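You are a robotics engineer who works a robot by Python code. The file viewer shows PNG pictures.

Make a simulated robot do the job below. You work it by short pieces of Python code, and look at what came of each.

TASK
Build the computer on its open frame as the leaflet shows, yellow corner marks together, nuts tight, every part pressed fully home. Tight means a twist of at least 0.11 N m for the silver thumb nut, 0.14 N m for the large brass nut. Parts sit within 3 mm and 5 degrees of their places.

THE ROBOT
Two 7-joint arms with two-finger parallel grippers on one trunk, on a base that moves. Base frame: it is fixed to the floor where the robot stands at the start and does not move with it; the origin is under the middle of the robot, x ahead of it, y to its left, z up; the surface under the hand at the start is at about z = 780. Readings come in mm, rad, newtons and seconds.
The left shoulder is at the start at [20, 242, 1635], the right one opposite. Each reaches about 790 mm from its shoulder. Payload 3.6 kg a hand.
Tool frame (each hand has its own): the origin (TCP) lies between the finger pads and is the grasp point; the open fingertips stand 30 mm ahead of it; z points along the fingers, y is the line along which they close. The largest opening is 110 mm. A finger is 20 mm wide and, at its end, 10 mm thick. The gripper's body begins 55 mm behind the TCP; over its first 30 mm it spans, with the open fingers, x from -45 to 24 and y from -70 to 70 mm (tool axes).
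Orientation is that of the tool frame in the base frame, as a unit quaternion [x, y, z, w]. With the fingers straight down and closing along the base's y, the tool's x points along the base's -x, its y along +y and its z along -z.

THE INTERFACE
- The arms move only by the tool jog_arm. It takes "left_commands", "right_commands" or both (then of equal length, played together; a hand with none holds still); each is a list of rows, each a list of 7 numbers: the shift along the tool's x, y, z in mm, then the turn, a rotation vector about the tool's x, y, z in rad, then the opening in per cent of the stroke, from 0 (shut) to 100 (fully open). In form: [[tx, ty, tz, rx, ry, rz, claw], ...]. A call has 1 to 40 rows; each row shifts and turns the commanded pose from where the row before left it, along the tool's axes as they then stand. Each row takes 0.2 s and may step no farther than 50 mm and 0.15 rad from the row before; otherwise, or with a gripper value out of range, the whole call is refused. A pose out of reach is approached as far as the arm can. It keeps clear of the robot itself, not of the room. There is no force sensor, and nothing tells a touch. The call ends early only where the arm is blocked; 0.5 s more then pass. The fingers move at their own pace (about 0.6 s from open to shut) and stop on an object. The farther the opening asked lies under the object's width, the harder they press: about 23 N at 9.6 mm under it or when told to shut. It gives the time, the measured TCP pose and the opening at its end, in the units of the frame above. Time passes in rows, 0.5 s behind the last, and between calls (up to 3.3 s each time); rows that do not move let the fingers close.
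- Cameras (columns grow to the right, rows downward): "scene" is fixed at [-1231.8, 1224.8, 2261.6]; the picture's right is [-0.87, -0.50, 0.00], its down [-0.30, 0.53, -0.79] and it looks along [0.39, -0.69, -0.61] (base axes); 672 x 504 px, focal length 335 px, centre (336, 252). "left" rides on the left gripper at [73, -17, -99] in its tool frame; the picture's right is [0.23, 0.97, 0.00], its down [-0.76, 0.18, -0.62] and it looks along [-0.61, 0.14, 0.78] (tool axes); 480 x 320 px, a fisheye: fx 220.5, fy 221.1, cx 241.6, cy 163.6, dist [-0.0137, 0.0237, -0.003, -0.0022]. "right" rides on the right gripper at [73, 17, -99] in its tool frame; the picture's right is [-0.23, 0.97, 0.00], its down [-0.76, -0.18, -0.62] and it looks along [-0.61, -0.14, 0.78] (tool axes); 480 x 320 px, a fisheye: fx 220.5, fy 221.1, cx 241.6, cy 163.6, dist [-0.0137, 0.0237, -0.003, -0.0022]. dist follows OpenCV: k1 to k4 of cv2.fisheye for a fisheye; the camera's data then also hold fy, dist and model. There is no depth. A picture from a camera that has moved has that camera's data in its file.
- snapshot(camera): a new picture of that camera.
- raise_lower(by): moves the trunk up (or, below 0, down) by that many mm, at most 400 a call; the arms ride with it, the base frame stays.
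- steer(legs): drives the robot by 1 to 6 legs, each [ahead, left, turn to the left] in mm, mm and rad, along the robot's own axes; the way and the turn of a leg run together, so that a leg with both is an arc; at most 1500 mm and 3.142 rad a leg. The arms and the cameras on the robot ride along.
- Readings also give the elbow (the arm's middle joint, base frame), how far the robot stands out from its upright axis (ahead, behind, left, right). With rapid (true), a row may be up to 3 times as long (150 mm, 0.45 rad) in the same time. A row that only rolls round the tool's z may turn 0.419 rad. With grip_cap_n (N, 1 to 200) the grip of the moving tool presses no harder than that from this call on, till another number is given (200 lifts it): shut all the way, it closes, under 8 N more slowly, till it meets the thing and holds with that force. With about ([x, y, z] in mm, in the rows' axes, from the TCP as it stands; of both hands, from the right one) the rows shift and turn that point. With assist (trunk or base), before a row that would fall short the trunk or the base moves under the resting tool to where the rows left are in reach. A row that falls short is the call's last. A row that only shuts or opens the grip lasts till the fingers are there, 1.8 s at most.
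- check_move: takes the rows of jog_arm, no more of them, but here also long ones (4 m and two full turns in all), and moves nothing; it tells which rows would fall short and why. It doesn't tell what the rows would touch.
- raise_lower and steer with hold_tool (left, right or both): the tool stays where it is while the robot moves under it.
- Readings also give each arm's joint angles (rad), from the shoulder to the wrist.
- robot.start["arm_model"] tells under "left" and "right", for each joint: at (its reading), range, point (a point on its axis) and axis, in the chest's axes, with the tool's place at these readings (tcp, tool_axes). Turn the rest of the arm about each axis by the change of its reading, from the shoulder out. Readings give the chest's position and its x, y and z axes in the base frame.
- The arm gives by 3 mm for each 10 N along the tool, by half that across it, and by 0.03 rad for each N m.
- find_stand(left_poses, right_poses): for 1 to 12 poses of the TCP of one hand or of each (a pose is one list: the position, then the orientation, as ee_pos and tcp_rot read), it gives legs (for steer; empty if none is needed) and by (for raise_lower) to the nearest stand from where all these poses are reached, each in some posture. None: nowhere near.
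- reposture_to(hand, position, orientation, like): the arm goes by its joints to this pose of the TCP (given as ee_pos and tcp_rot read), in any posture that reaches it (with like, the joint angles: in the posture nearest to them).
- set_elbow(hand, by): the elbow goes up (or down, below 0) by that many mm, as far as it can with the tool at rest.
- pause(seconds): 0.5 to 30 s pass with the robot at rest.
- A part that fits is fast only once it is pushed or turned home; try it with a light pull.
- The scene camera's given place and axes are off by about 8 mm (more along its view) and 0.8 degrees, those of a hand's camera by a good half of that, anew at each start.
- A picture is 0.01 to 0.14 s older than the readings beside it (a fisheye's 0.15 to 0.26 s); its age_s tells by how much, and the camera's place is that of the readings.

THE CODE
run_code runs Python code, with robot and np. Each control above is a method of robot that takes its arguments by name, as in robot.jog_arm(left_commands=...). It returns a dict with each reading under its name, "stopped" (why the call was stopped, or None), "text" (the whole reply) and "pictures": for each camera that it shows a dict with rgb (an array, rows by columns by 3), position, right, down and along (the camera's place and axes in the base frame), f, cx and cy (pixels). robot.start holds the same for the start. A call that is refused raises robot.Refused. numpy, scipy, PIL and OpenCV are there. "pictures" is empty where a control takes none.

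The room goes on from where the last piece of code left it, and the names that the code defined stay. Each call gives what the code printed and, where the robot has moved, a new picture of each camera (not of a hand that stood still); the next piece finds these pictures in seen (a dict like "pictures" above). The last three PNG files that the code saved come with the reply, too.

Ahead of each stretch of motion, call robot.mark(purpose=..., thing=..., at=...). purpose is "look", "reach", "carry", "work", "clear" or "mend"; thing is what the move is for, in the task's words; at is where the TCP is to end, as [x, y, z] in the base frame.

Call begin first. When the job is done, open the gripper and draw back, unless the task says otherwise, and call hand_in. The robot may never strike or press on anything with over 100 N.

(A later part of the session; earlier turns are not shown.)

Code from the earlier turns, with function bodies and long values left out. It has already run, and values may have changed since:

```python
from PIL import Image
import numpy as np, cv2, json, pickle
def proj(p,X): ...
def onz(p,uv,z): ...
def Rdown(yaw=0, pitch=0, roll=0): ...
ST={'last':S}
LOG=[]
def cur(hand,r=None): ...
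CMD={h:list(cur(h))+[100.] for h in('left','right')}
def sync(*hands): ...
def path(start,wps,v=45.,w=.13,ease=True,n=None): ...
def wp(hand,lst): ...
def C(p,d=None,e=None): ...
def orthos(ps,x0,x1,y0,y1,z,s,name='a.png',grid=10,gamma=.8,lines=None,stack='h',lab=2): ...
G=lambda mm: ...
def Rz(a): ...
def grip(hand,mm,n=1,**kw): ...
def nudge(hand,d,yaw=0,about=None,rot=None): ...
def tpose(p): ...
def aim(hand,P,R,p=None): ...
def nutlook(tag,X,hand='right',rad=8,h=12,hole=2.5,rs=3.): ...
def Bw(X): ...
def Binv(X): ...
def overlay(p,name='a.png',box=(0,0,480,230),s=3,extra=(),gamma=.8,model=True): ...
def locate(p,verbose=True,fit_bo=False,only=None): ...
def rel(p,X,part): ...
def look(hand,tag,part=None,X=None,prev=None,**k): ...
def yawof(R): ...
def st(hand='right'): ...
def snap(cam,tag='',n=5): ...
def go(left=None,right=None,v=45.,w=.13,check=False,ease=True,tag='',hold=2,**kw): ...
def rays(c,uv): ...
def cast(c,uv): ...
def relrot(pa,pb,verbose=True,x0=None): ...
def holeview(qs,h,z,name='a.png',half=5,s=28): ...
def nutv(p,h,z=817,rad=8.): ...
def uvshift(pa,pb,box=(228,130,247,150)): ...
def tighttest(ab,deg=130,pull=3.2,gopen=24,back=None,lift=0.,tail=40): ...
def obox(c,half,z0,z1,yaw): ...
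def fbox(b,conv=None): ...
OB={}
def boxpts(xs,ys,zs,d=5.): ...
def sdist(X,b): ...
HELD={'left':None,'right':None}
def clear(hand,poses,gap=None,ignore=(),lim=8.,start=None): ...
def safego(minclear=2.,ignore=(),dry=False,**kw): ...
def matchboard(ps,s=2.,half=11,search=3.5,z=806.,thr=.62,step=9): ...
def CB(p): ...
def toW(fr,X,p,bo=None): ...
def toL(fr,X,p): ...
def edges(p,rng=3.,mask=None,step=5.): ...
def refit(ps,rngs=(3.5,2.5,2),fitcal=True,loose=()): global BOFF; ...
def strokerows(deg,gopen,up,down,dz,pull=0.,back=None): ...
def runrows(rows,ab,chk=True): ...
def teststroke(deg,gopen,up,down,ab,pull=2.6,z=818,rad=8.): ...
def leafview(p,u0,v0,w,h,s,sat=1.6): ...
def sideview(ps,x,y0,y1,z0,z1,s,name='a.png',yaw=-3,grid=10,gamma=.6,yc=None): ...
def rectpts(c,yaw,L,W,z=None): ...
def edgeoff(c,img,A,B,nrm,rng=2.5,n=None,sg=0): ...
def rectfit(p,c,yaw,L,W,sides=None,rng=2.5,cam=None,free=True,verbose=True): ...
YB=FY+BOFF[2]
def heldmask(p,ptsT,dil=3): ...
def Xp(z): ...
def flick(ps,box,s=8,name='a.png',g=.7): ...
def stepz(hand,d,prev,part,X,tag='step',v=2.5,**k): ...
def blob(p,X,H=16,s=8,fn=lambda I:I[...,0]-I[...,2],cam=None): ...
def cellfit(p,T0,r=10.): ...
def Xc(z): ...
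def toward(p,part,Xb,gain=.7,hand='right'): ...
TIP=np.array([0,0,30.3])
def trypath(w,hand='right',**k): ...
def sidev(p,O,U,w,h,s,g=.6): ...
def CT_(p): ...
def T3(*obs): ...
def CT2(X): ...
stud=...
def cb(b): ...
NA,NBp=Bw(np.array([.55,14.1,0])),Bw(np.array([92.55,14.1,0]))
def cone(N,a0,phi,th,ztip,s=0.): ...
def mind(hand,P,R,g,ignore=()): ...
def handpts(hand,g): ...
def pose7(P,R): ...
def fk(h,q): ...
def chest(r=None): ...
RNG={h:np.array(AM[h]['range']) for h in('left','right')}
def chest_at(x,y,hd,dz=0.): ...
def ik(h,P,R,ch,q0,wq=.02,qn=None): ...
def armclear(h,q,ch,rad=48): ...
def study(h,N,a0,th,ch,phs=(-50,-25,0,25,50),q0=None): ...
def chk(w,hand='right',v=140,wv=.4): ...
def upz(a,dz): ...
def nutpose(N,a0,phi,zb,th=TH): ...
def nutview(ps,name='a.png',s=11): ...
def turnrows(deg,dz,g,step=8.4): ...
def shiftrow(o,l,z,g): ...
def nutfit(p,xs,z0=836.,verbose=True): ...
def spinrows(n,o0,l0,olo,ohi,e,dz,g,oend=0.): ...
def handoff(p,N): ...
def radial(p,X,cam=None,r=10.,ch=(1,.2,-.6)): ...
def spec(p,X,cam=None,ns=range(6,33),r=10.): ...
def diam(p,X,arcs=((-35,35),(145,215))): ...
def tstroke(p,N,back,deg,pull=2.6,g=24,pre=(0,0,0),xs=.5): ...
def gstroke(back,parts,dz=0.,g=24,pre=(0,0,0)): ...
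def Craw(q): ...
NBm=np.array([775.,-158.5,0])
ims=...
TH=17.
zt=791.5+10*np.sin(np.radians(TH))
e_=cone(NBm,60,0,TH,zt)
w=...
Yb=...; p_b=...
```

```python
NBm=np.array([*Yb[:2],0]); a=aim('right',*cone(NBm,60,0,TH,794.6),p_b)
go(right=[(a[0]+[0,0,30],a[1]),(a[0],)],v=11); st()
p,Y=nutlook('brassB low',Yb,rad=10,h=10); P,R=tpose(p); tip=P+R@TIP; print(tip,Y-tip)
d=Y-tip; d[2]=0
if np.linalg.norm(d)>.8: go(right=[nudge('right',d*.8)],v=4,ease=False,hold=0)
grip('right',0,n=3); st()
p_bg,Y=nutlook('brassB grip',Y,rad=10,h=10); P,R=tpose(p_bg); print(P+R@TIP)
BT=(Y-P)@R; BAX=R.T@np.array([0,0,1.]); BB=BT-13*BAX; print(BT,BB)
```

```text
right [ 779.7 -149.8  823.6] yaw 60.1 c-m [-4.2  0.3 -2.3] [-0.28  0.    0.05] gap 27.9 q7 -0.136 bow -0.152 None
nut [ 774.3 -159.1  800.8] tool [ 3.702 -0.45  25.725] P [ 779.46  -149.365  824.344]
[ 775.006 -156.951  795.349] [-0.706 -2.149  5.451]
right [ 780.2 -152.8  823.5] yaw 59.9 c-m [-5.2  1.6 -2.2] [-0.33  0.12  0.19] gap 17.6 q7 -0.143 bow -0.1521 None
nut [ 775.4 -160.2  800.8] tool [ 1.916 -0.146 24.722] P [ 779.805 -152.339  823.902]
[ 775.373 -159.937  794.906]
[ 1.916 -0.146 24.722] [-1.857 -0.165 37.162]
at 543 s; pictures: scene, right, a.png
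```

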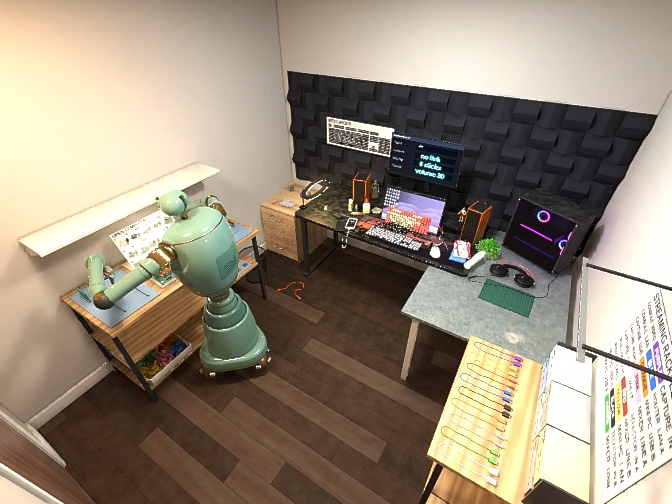

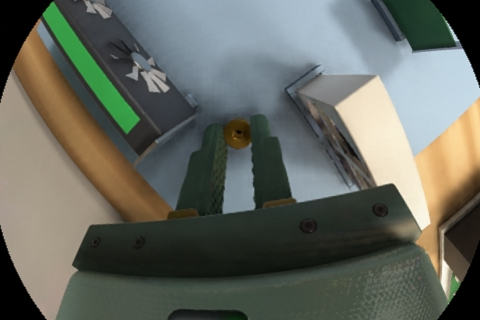

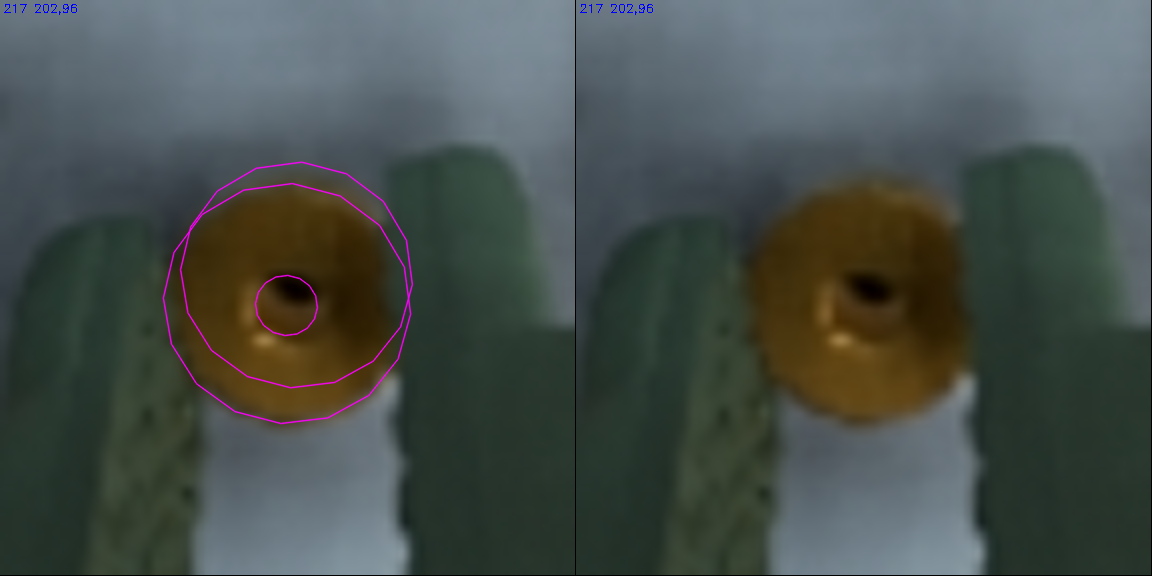

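```python
BT[1]=BB[1]=0.; BT[0]-=.25; BB[0]-=.25; OB.pop('brassB',None)
HELD['right']=np.array([BT+BAX*(-h)+ (R.T@[10*np.cos(t),10*np.sin(t),0]) for h in(0,6,12) for t in np.linspace(0,6.28,12)])
off=np.array([-3.5,1.8,-2]); e_=nutpose(NBp+off,YB,25,843,TH)
w=[upz(CMD['right'],45),upz(CMD['right'],92),((735,0,955),Rdown(42,-TH)),((700,200,960),Rdown(22,-TH)),(e_[0]+[8,-10,50],e_[1]),upz(e_,18),e_]
robot.mark(purpose='carry',thing='brass nut',at=[float(x) for x in nutpose(NBp,YB,25,826,TH)[0]])
if safego(right=w,minclear=4,ignore=('stud_b','table')):
    st(); p=snap('right','brassB over'); p['mask']=heldmask(p,HELD['right']); locate(p); P,R=tpose(p); print(Binv(P+R@BB),np.degrees(np.cross(R@BAX,[0,0,1])))
    overlay(p,box=(40,0,440,230),s=4,extra=stud(92.55)+[Bw(rectpts((47,13.5,925.5),0,32,80))]); p_bo=p
```

```text
right clearance <8: {('finger', 'gpubr'): (7.2, 1)} of 17 rows
every row is in reach
STOPPED clock: 545.5
left_ee_pos: [601.1, 650.7, 944.0]
left_tcp_rot: [0.027, 0.994, -0.001, 0.103]
left_finger_gap: 59.6
left_joint angles: [0.997, 1.061, -0.819, 1.955, 1.824, -1.944, 1.127]
left_elbow: [305.5, 781.1, 1081.3]
right_ee_pos: [716.4, 105.5, 959.3]
right_tcp_rot: [-0.265, 0.952, -0.042, -0.147]
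right_finger_gap: 17.6
right_joint angles: [1.738, 0.627, -1.717, 1.463, 2.461, -2.117, 1.189]
right_elbow: [588.1, -89.1, 1178.9]
right joints allow a turn about the tool's z of: [2.269, -4.712]
trunk travel left (down, up): [-295.0, 468.0]
robot x, y, heading: [183.6, 244.1, 0.172]
stands out: [611.0, 326.0, 580.0, 472.0]
chest position: [234.3, 255.5, 1182.3]
chest axes: [[0.9738, 0.1695, -0.1519], [-0.1714, 0.9852, 0.0007], [0.1498, 0.0254, 0.9884]]
stopped in row 12 (right hand): the arm was blocked; the commanded pose is now the measured one
right [716.4 105.5 959.3] yaw 31.1 c-m [-43.7 198.  -80.1] [  0.35  -0.49 -12.57] gap 17.6 q7 1.189 bow -0.1519 stopped in row 12 (right hand): the arm was blocked; the commanded pose is now the measured one
loc 218 n 339 med 0.17 e [ 0.39 -0.77 -0.63] [ 0.26 -0.13 -0.02] sd [0.31 0.16 0.41]
[ 156.153 -178.723  922.436] [ 0.215 -0.383  0.   ]
at 545 s; pictures: scene, right, a.png
```

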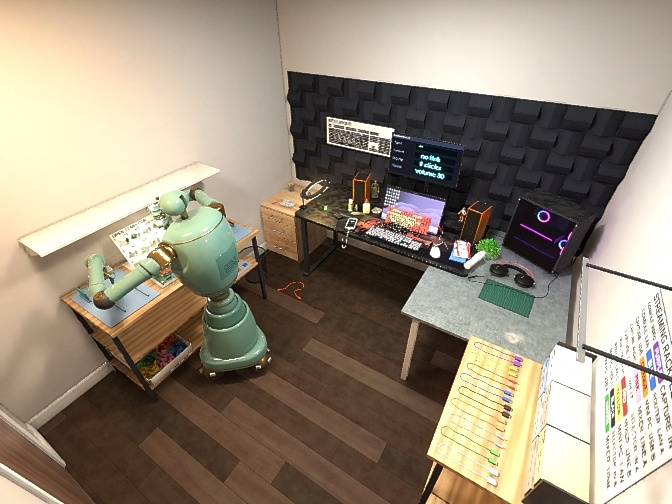

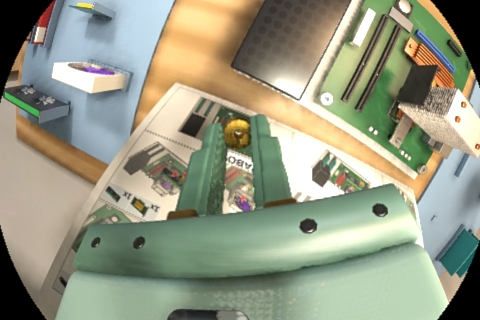

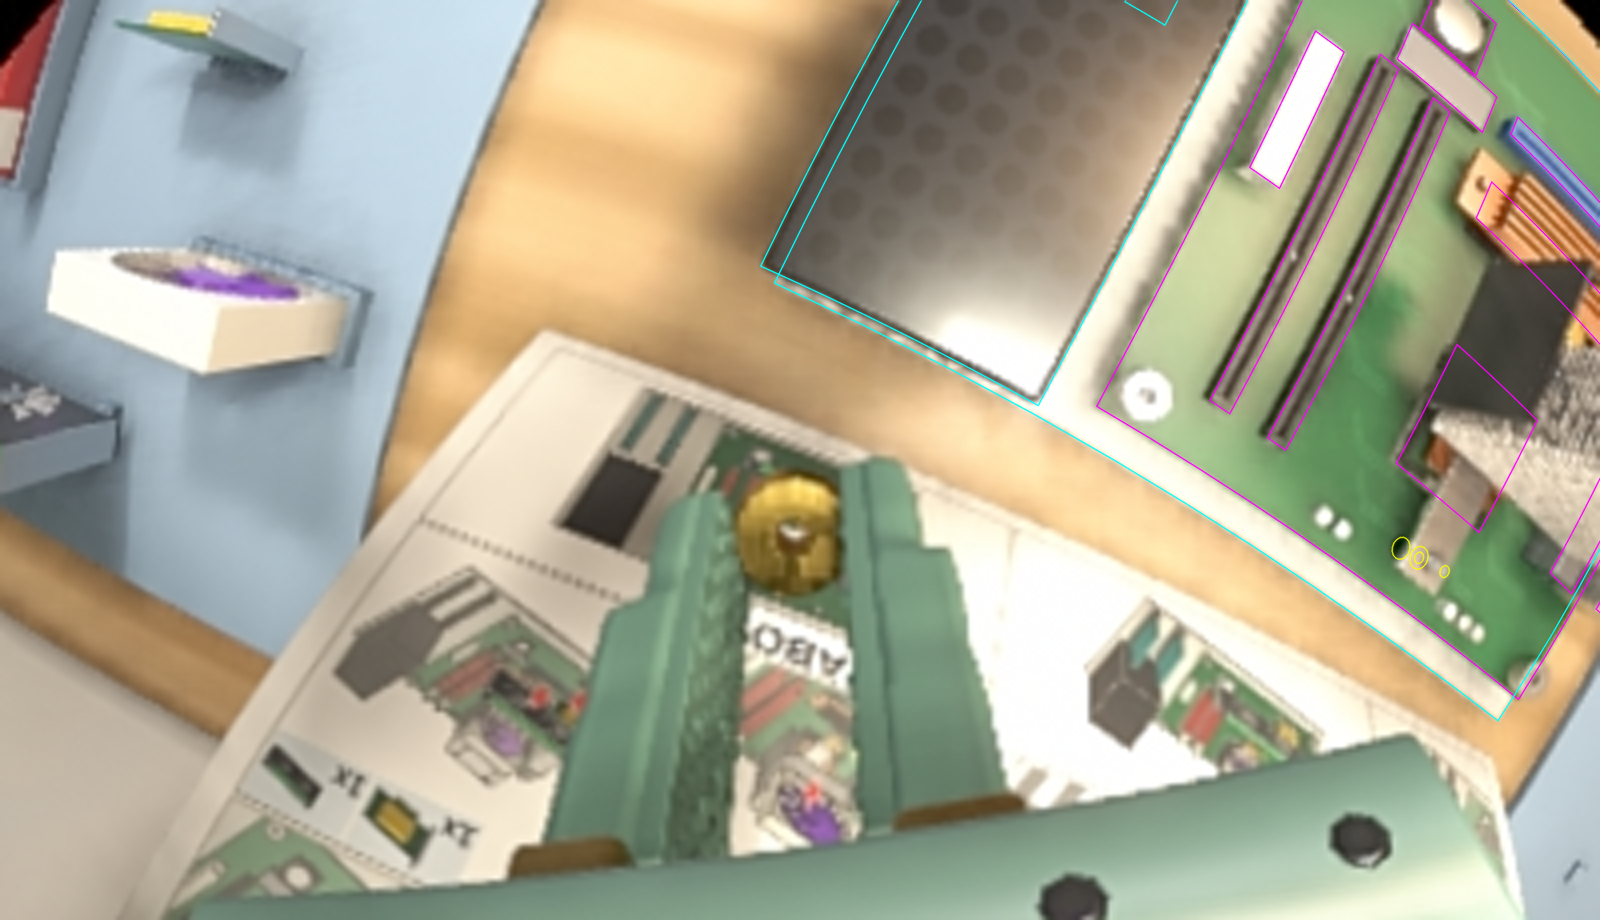

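```python
import inspect
from PIL import Image
ps=snap('scene',n=8)
im=Image.fromarray(ps['rgb']).resize((672*2,504*2),Image.LANCZOS); im.save('a.png')
print({k:(v if k not in('rgb',) else None) for k,v in ps.items()})
print(list(OB.keys()))
print(ST['last']['text'])
```

```text
{'position': array([-1231.8,  1224.8,  2261.6]), 'right': array([-0.869, -0.495,  0.   ]), 'down': array([-0.304,  0.533, -0.789]), 'along': array([ 0.391, -0.686, -0.614]), 'f': 334.6, 'cx': 336.0, 'cy': 252.0, 'age_s': 0.046, 'rgb': None}
['psu', 'rail1', 'rail2', 'plate', 'board', 'chip', 'atx', 'pcie', 'x1', 'ram1', 'ram2', 'cpu', 'm2', 'bat', 'io', 'vrm', 'table', 'leaflet', 'fan', 'card', 'gpu', 'ramA', 'ramB', 'cube', 'bar', 'driveA', 'driveB', 'fixnut0', 'fixnut1', 'stud_a', 'stud_b', 'fixnut2', 'fixnut3', 'ssd1', 'fins', 'pipes', 'railL', 'railR', 'cbar', 'cbase', 'cpipe', 'nutA', 'fanrest', 'gpubr']
clock: 545.5
left_ee_pos: [601.1, 650.7, 944.0]
left_tcp_rot: [0.027, 0.994, -0.001, 0.103]
left_finger_gap: 59.6
left_joint angles: [0.997, 1.061, -0.819, 1.955, 1.824, -1.944, 1.127]
left_elbow: [305.5, 781.1, 1081.3]
right_ee_pos: [716.4, 105.5, 959.3]
right_tcp_rot: [-0.265, 0.952, -0.042, -0.147]
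right_finger_gap: 17.6
right_joint angles: [1.738, 0.627, -1.717, 1.463, 2.461, -2.117, 1.189]
right_elbow: [588.1, -89.1, 1178.9]
right joints allow a turn about the tool's z of: [2.269, -4.712]
trunk travel left (down, up): [-295.0, 468.0]
robot x, y, heading: [183.6, 244.1, 0.172]
stands out: [611.0, 326.0, 580.0, 472.0]
chest position: [234.3, 255.5, 1182.3]
chest axes: [[0.9738, 0.1695, -0.1519], [-0.1714, 0.9852, 0.0007], [0.1498, 0.0254, 0.9884]]
stopped in row 12 (right hand): the arm was blocked; the commanded pose is now the measured one
at 545 s; pictures: a.png
```

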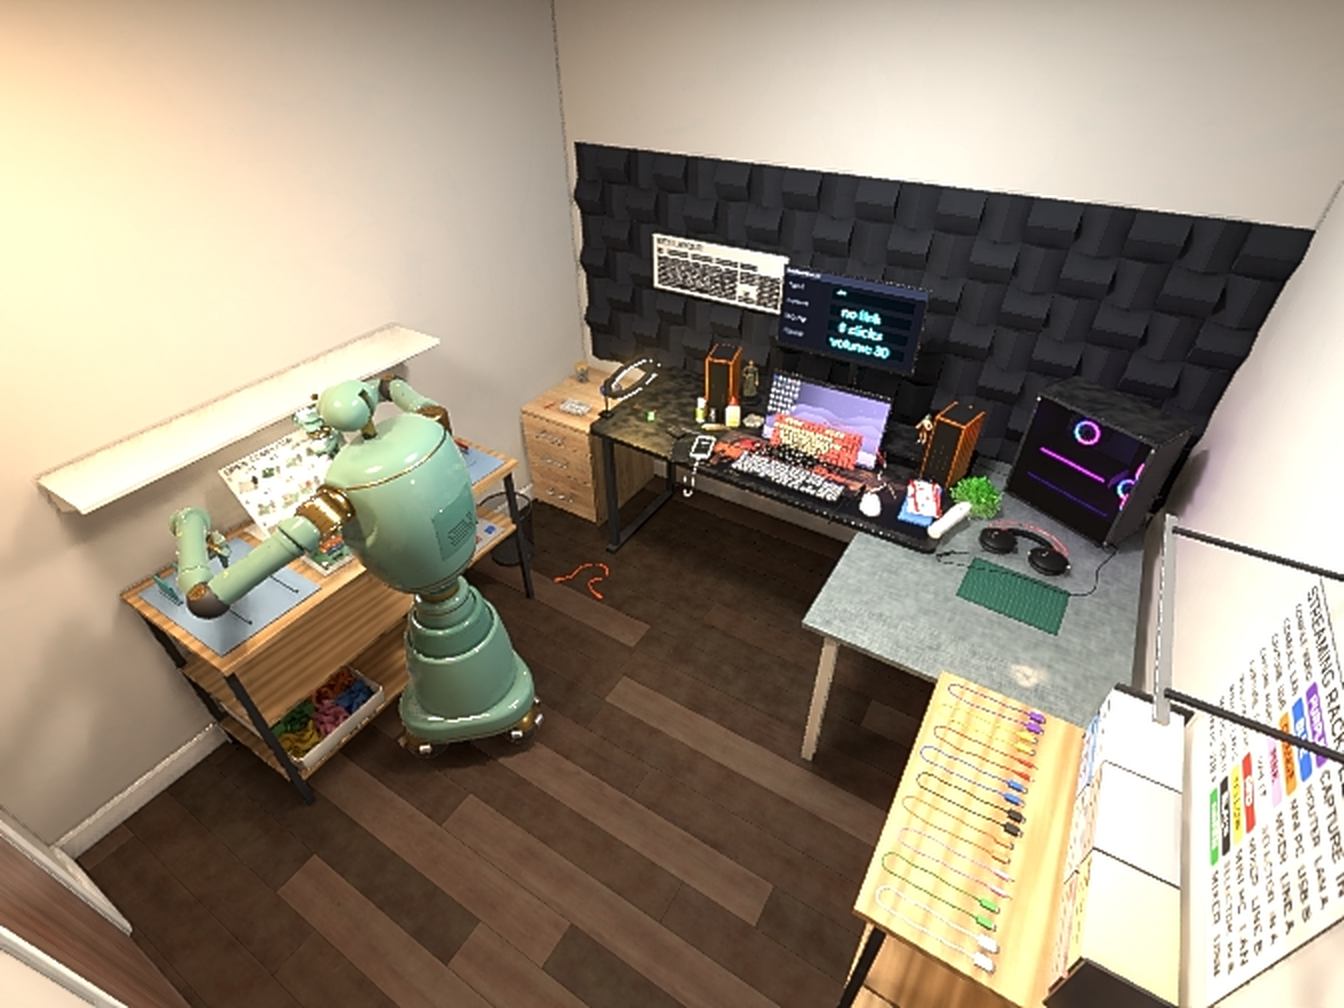

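```python
im=Image.fromarray(ps['rgb']).crop((10,140,260,330)).resize((1500,1140),Image.LANCZOS); im.save('a.png')
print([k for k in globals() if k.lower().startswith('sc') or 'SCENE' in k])
print(OB['table'],OB['leaflet'])
ch=chest()
q=np.array(ST['last']['right_joint angles']); _,_,pts,axs=fk('right',q); W=pts@ch[1].T+ch[0]; print(W.round()); print((axs@ch[1].T).round(2)); print(proj(ps,W).round(1)); print(RNG['right'])
```

```text
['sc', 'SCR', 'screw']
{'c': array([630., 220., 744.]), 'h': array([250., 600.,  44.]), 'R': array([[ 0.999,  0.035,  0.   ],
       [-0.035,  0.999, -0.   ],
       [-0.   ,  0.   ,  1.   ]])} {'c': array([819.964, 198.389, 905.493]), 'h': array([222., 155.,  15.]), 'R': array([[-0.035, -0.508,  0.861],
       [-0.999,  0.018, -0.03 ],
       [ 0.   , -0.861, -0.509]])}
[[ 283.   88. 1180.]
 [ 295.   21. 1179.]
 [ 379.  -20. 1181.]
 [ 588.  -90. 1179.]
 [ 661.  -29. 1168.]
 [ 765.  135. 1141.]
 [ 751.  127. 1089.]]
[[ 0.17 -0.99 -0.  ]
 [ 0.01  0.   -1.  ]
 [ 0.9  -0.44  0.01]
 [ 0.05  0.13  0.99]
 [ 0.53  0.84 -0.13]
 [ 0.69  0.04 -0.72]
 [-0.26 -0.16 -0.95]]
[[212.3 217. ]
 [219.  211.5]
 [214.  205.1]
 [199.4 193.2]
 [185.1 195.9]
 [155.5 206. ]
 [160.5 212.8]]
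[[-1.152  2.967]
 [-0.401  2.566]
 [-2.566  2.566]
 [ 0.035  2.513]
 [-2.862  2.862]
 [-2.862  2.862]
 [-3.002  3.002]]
at 545 s; pictures: a.png
```

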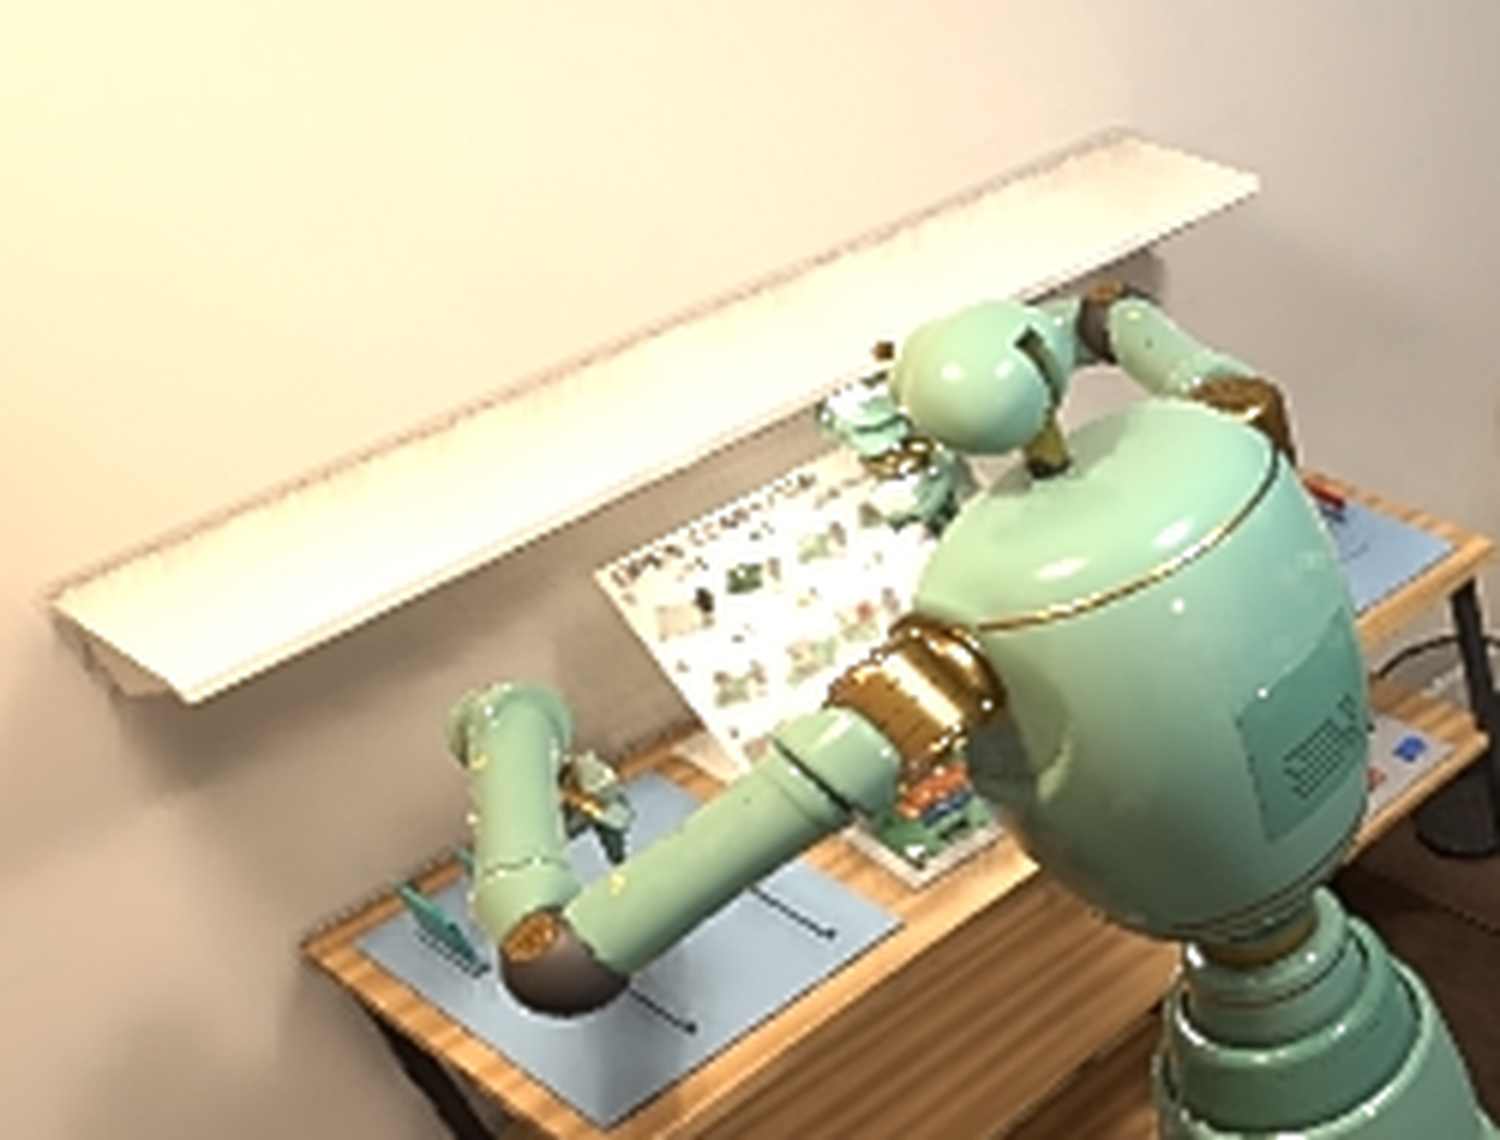

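```python
def cp(u,v): return (10+u/6-.5,140+v/6-.5)
for nm,uv,z in(('table BL',cp(303,945),785),('table BR?',cp(1490,540),785),('skirt',(50/2,872/2),0),('skirt2',(230/2,745/2),0),('skirt3',(530/2,495/2),0)):
    print(nm,onz(ps,uv,z).round())
for z in(1150,1200,1230,1260,1300,1350):
    print(z,[onz(ps,cp(*a),z)[:2].round().tolist() for a in((50,600),(188,697),(1125,135),(1258,178))])
Image.fromarray(ps['rgb']).crop((0,330,170,470)).resize((1190,980),Image.LANCZOS).save('b.png')
Image.fromarray(ps['rgb']).crop((125,180,205,240)).resize((1200,900),Image.BICUBIC).save('a.png')
```

```text
table BL [955. 803. 785.]
table BR? [ 385. -370.  785.]
skirt [ 993. 1371.    0.]
skirt2 [921. 806.   0.]
skirt3 [ 940. -978.    0.]
1150 [[1104.0, 778.0], [828.0, 791.0], [1075.0, -500.0], [812.0, -488.0]]
1200 [[999.0, 798.0], [736.0, 810.0], [971.0, -423.0], [720.0, -411.0]]
1230 [[936.0, 810.0], [680.0, 822.0], [909.0, -376.0], [665.0, -364.0]]
1260 [[873.0, 823.0], [624.0, 834.0], [847.0, -330.0], [610.0, -318.0]]
1300 [[789.0, 839.0], [550.0, 849.0], [764.0, -268.0], [536.0, -257.0]]
1350 [[684.0, 859.0], [458.0, 869.0], [660.0, -190.0], [444.0, -179.0]]
at 545 s; pictures: b.png, a.png
```

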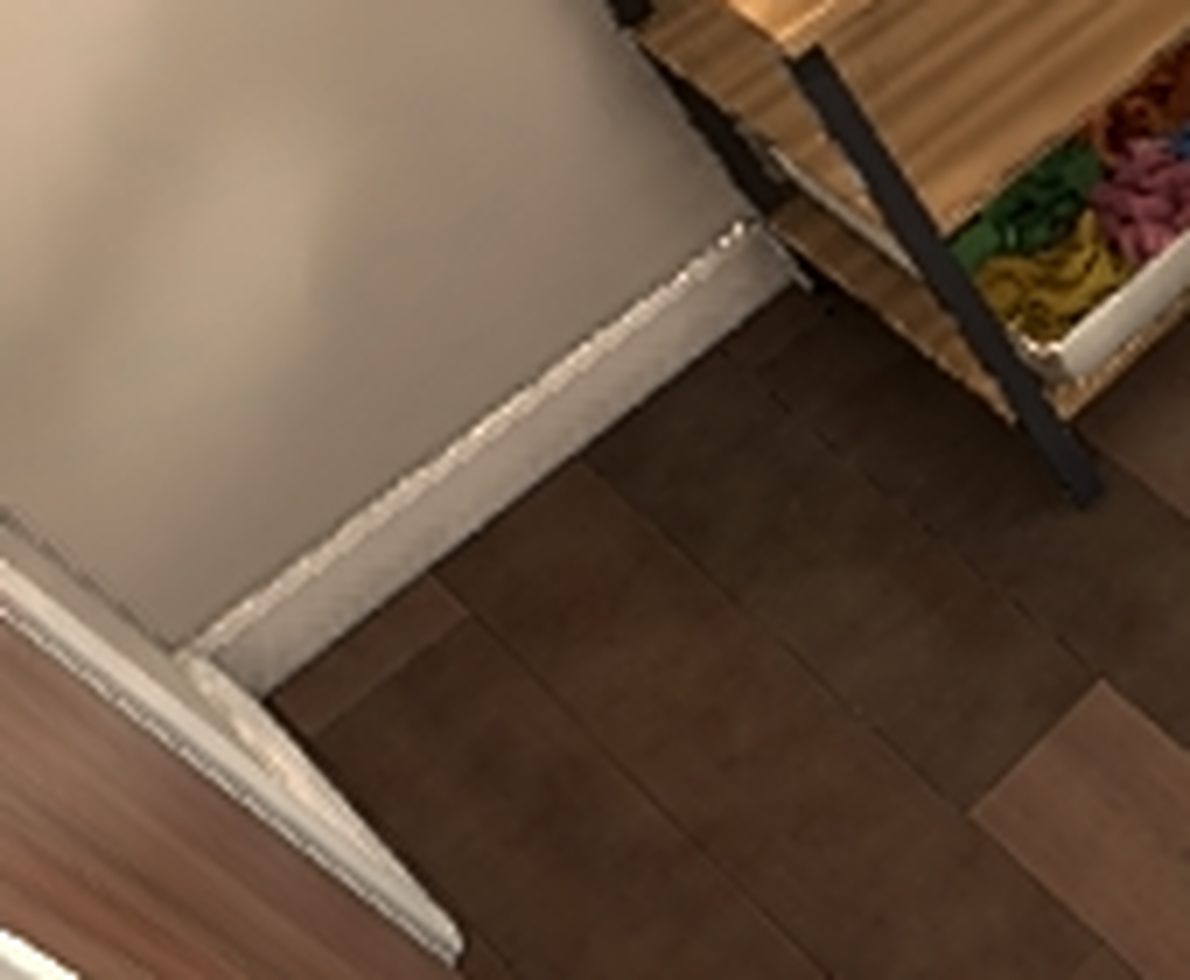

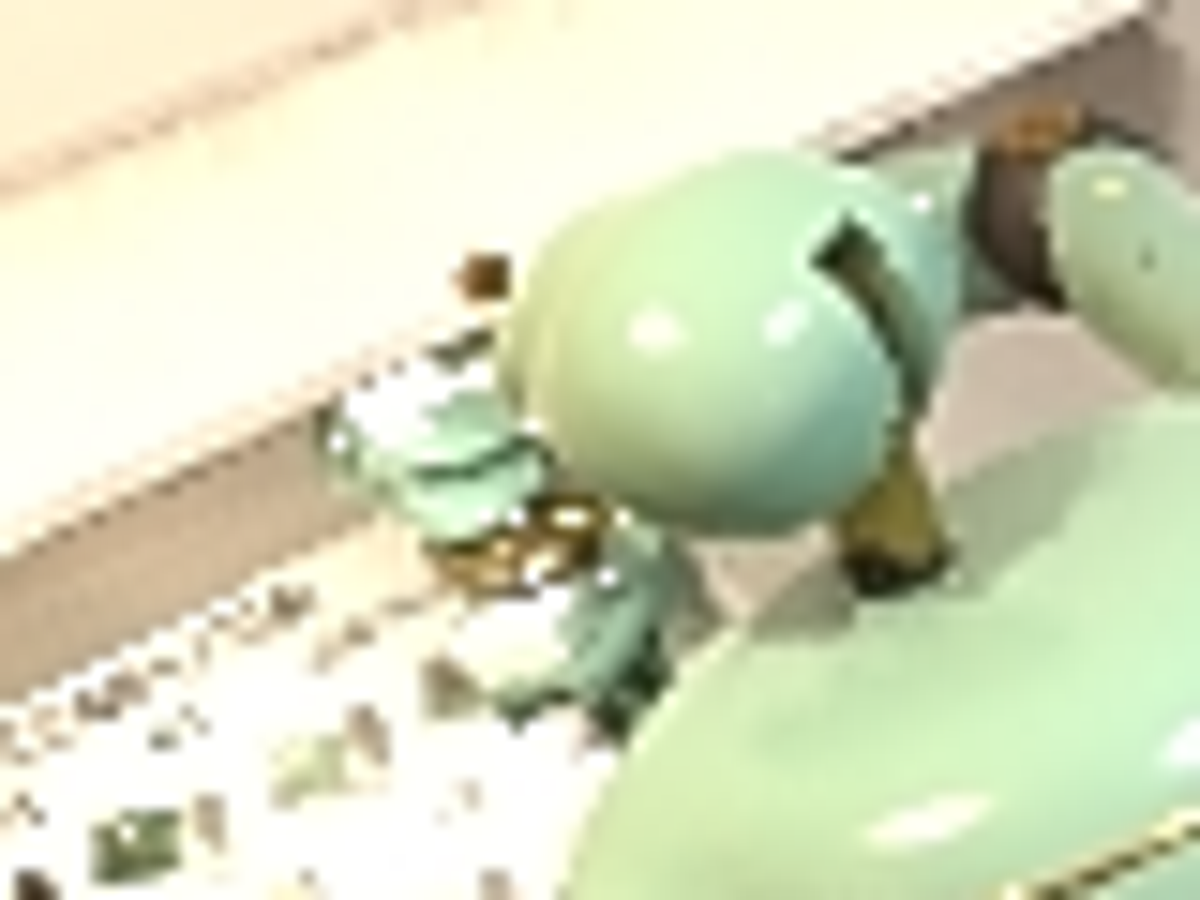

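```python
pl=snap('left','wall'); Image.fromarray(pl['rgb']).resize((1440,960),Image.LANCZOS).save('a.png')
pr=snap('right','blocked'); Image.fromarray(pr['rgb']).resize((1440,960),Image.LANCZOS).save('b.png')
print(onz(ps,(37.9-.5,429.6-.5),0).round(),onz(ps,(112.9-.5,370.7-.5),0).round())
print(NA,NBp,pl['id'],pr['id'])
```

```text
[ 972. 1309.    0.] [957. 803.   0.]
[576.356 309.203   0.   ] [667.775 298.876   0.   ] 219 220
at 545 s; pictures: a.png, b.png
```

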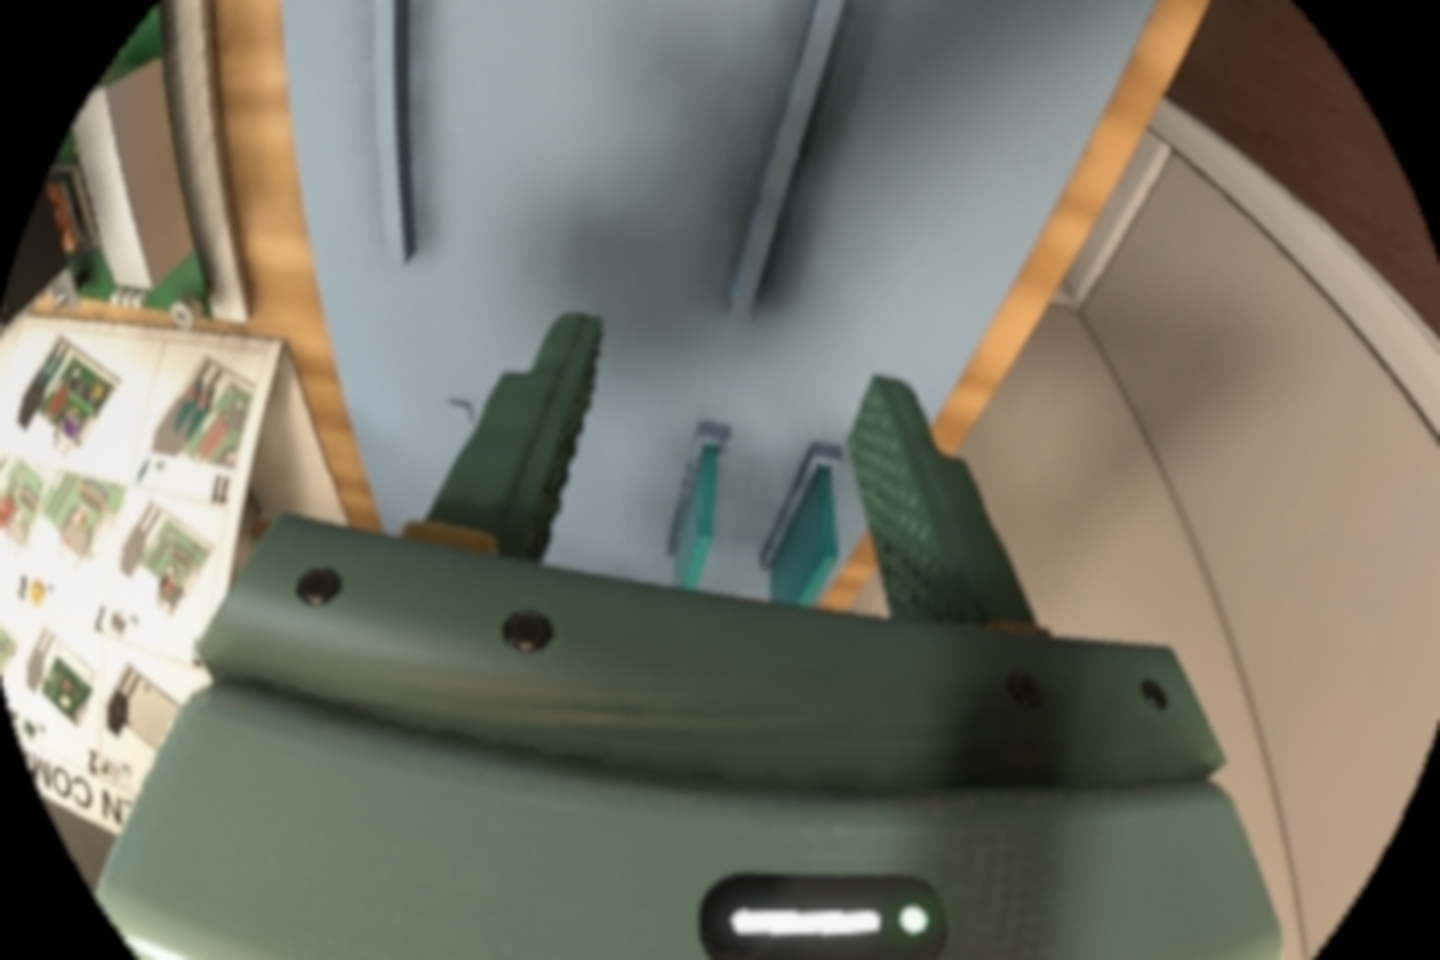

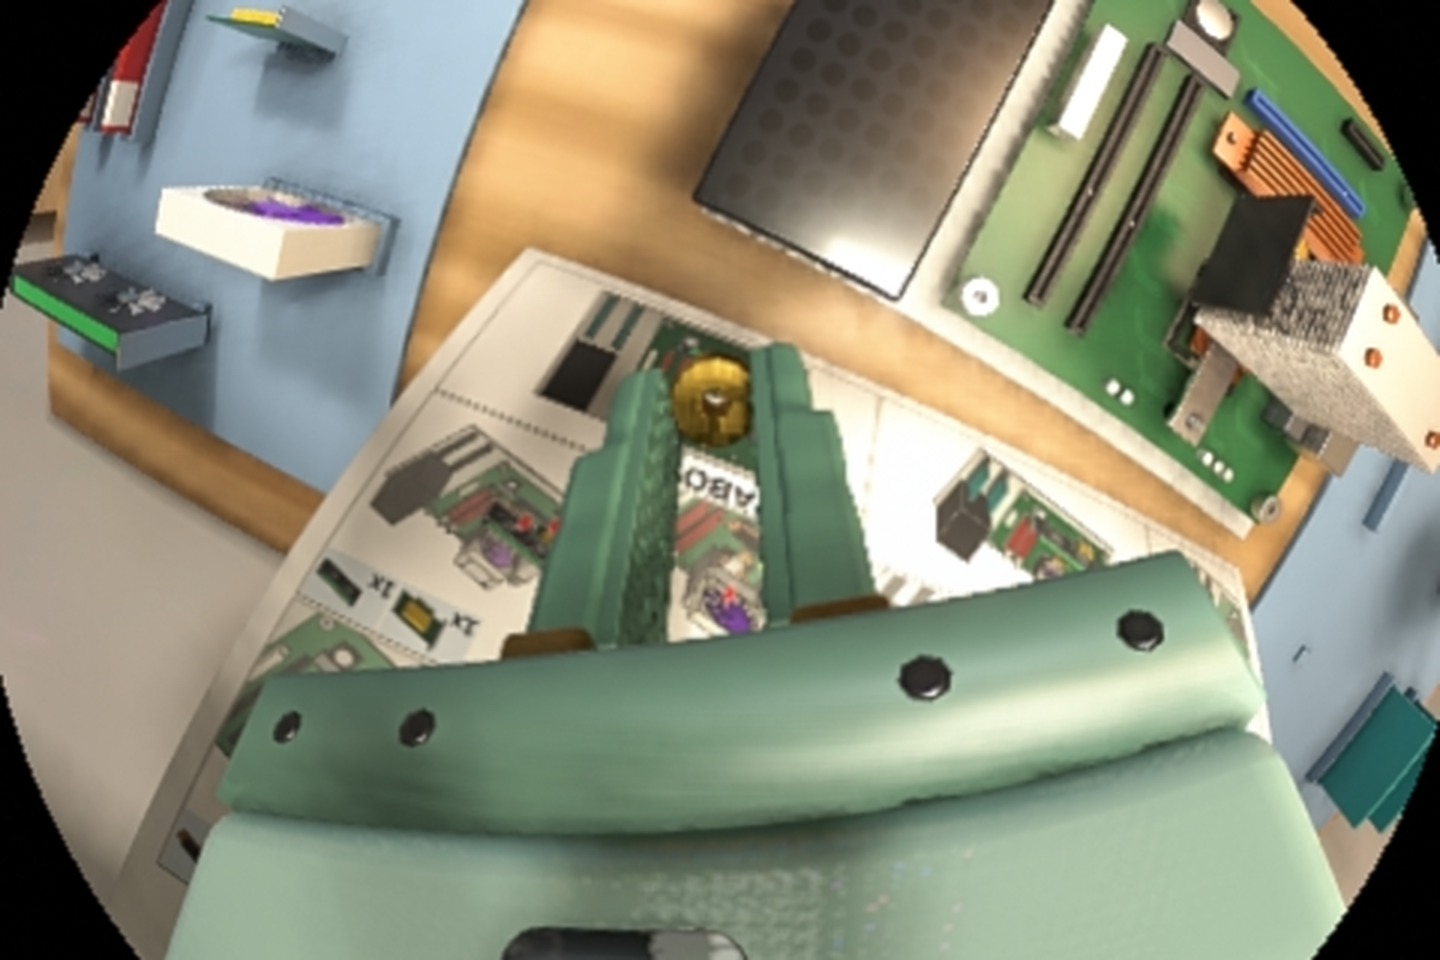

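```python
cl=C(pl); cr=C(pr)
print('table back-right',onz(cr,(50/3-.5,412/3-.5),785).round(), onz(cr,(285/3-.5,555/3-.5),785).round())
print('floor corner',onz(cl,(1068/3-.5,296/3-.5),0).round(), onz(cl,(1052/3-.5,296/3-.5),0).round())
print('mat left edge',[onz(cl,(u/3-.5,v/3-.5),787.8).round() for u,v in((1160,0),(940,420),(820,600))])
print('scene mat corners',[onz(ps,cp(*a),787.8).round() for a in((355,945),(607,1130),(905,920))])
print('mat right edge',[onz(cl,(u/3-.5,v/3-.5),787.8).round() for u,v in((283,0),(320,350),(380,530))])
print('leaflet TL scene',proj(ps,OB['leaflet']['c']+OB['leaflet']['R']@np.array([-222,-155,0])),cp(595,573))
print('wrist',proj(ps,W[5]),(125+430/15-.5,180+440/15-.5))
```

```text
table back-right [ 912. -400.  785.] [ 924. -124.  785.]
floor corner [1016. 1352.    0.] [1026. 1319.    0.]
mat left edge [array([492., 783., 788.]), array([718., 774., 788.]), array([903., 762., 788.])]
scene mat corners [array([905., 778., 788.]), array([454., 795., 788.]), array([449., 477., 788.])]
mat right edge [array([546., 462., 788.]), array([727., 445., 788.]), array([891., 442., 788.])]
leaflet TL scene [108.052 233.889] (108.66666666666667, 235.0)
wrist [155.465 206.039] (153.16666666666666, 208.83333333333334)
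at 545 s; pictures: none, as the robot has not moved
```

```python
OB['shelf']=dict(c=np.array([835.,200.,1208.]),h=np.array([150.,640.,18.]),R=Rz(-1.5))
sync('right'); CMD['right'][2]=0
def armpath(hand,poses,ch=None,q0=None,verbose=True,rad=48):
    ch=ch or chest(); q=np.array(ST['last'][hand+'_joint angles'] if q0 is None else q0,float); out=[]
    for k,(P,R,g) in enumerate(poses):
        q,e,a=ik(hand,P,R,ch,q,.02); _,_,pts,_=fk(hand,q); W=pts@ch[1].T+ch[0]
        seg=np.vstack([np.linspace(W[2],W[3],6),np.linspace(W[3],W[4],5),np.linspace(W[4],W[5],10),np.linspace(W[5],W[6],3)])
        d={n:sdist(seg,OB[n]).min()-rad for n in('shelf','fins','psu','leaflet')}; n=min(d,key=d.get)
        out.append((k,round(d[n]),n,round(e,1),W[3].round().tolist(),q.round(2).tolist()))
    if verbose:
        for o in out[::max(1,len(out)//8)]+[out[-1]]: print(o)
    print('arm min',min(out,key=lambda o:o[1])[:3]); return out
P0,R0=cur('right'); print(CMD['right'][0],yawof(R0))
for phi in(25,):
    Pn,Rn=nutpose(NBp,YB,phi,843); print(Pn.round(1),yawof(Rn),Rn.round(2))
print(BB,BT,BAX)
w=[(np.array([695,120,935.]),R0,0),(np.array([682,230,925.]),Rn),(Pn+[6,0,40],Rn),(Pn,Rn)]
pp=path(CMD['right'],wp('right',w),45,.13); o=armpath('right',pp); clear('right',pp,lim=25)
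```

```text
[716.4 105.5 959.3] 31.091155738938827
[682.6 303.8 876.8] 18.554865423326667 [[-0.84 -0.32 -0.45]
 [-0.28  0.95 -0.15]
 [ 0.47  0.   -0.88]]
[-2.107  0.    37.162] [ 1.666  0.    24.722] [ 0.29   0.001 -0.957]
(0, -3, 'shelf', np.float64(0.0), [588.0, -88.0, 1169.0], [1.7, 0.62, -1.74, 1.54, 2.39, -2.03, 1.22])
(1, -2, 'shelf', np.float64(0.0), [599.0, -53.0, 1164.0], [1.68, 0.5, -1.74, 1.43, 2.48, -2.07, 1.32])
(2, 3, 'shelf', np.float64(0.0), [605.0, -15.0, 1157.0], [1.67, 0.38, -1.74, 1.3, 2.57, -2.1, 1.41])
(3, 10, 'shelf', np.float64(0.0), [607.0, 24.0, 1150.0], [1.64, 0.25, -1.74, 1.15, 2.65, -2.15, 1.49])
(4, 15, 'shelf', np.float64(0.0), [603.0, 66.0, 1145.0], [1.63, 0.12, -1.74, 0.99, 2.67, -2.17, 1.47])
(5, 22, 'shelf', np.float64(0.0), [591.0, 114.0, 1139.0], [1.61, -0.04, -1.74, 0.76, 2.68, -2.21, 1.44])
(6, 51, 'shelf', np.float64(0.0), [586.0, 118.0, 1117.0], [1.54, -0.06, -1.76, 0.73, 2.6, -2.12, 1.36])
(6, 51, 'shelf', np.float64(0.0), [586.0, 118.0, 1117.0], [1.54, -0.06, -1.76, 0.73, 2.6, -2.12, 1.36])
arm min (0, -3, 'shelf')
right clearance <25: {('held', 'psu'): (6.6, 1), ('finger', 'psu'): (13.5, 0), ('finger', 'fins'): (14.3, 6), ('held', 'fins'): (20.2, 6), ('finger', 'stud_b'): (16.4, 6), ('finger', 'railL'): (21.8, 6), ('finger', 'cbar'): (23.5, 6), ('finger', 'cpipe'): (22.0, 6), ('held', 'stud_b'): (11.0, 6), ('held', 'cbar'): (19.8, 6), ('held', 'cpipe'): (24.6, 6)} of 7 rows
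at 545 s; pictures: none, as the robot has not moved
```

```python
off=np.array([-3,2,0.])
Pn,Rn=nutpose(NBp+off,YB,25,843,TH); print(Pn.round(1),Rn[:,2].round(2))
w=[(np.array([712,135,942.]),R0,0),(np.array([700,200,925.]),None),(Pn+[10,-25,25],Rn),(Pn,Rn)]
pp=path(CMD['right'],wp('right',w),35,.13); o=armpath('right',pp); clear('right',pp,lim=20); chk(w,'right',35,.13)
```

```text
[673.2 303.7 879.2] [-0.28 -0.09 -0.96]
(0, -11, 'shelf', np.float64(0.0), [595.0, -68.0, 1171.0], [1.71, 0.55, -1.73, 1.43, 2.42, -2.06, 1.2])
(1, -5, 'shelf', np.float64(0.0), [601.0, -43.0, 1165.0], [1.69, 0.47, -1.73, 1.4, 2.41, -2.03, 1.23])
(2, 1, 'shelf', np.float64(0.0), [605.0, -16.0, 1160.0], [1.67, 0.38, -1.73, 1.35, 2.4, -2.01, 1.26])
(3, 6, 'shelf', np.float64(0.0), [607.0, 4.0, 1155.0], [1.66, 0.32, -1.74, 1.3, 2.4, -1.97, 1.33])
(4, 12, 'shelf', np.float64(0.0), [607.0, 24.0, 1151.0], [1.65, 0.25, -1.74, 1.26, 2.39, -1.93, 1.39])
(5, 18, 'shelf', np.float64(0.0), [605.0, 45.0, 1146.0], [1.63, 0.19, -1.74, 1.2, 2.39, -1.89, 1.45])
(6, 26, 'shelf', np.float64(0.0), [604.0, 55.0, 1140.0], [1.61, 0.15, -1.75, 1.17, 2.37, -1.87, 1.45])
(7, 34, 'shelf', np.float64(0.0), [602.0, 65.0, 1134.0], [1.59, 0.12, -1.76, 1.14, 2.35, -1.85, 1.44])
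(8, 38, 'shelf', np.float64(0.0), [600.0, 70.0, 1131.0], [1.58, 0.1, -1.76, 1.13, 2.34, -1.84, 1.44])
(8, 38, 'shelf', np.float64(0.0), [600.0, 70.0, 1131.0], [1.58, 0.1, -1.76, 1.13, 2.34, -1.84, 1.44])
arm min (0, -11, 'shelf')
right clearance <20: {('held', 'psu'): (19.3, 1), ('finger', 'fins'): (9.1, 8), ('finger', 'railL'): (14.5, 8), ('held', 'stud_b'): (11.2, 8), ('held', 'fins'): (16.7, 8), ('finger', 'stud_b'): (16.1, 8), ('finger', 'cpipe'): (16.8, 8), ('body', 'fins'): (16.2, 8)} of 9 rows
every row is in reach
at 545 s; pictures: scene
```

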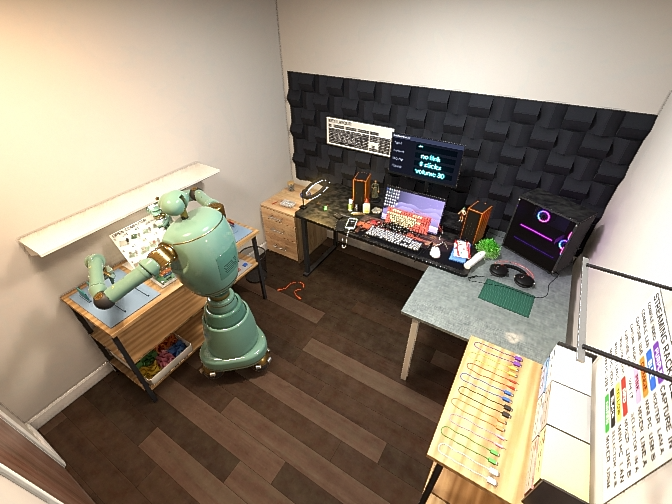

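```python
robot.mark(purpose='carry',thing='large brass nut',at=[float(a) for a in Pn])
w=[(np.array([711,116,943.]),R0,0),(np.array([703,200,925.]),None),(Pn+[10,-22,25],Rn),(Pn+[1,0,0],Rn)]
safego(right=w,v=32,w=.13,minclear=5,hold=3); st()
print(ST['last']['right_elbow'])
p=look('right','nutB0'); P,R=tpose(p); print('BB',Binv(P+R@BB).round(2))
Image.fromarray(p['rgb']).resize((1440,960),Image.LANCZOS).save('a.png')
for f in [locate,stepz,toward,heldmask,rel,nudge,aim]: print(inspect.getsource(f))
```

```text
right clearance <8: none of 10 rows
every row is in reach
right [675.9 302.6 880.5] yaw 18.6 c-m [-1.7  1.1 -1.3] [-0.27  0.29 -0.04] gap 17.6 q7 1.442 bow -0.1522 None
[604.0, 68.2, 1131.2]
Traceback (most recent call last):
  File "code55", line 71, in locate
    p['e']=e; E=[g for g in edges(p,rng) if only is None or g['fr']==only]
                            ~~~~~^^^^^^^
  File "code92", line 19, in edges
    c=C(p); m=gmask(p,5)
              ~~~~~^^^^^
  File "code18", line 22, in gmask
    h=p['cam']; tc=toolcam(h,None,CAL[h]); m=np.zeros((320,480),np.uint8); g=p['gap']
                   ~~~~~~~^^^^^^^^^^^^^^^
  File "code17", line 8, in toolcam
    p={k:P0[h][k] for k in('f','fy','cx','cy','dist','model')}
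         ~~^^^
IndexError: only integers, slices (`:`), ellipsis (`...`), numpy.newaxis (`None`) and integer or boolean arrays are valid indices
at 549 s; pictures: scene, right
```

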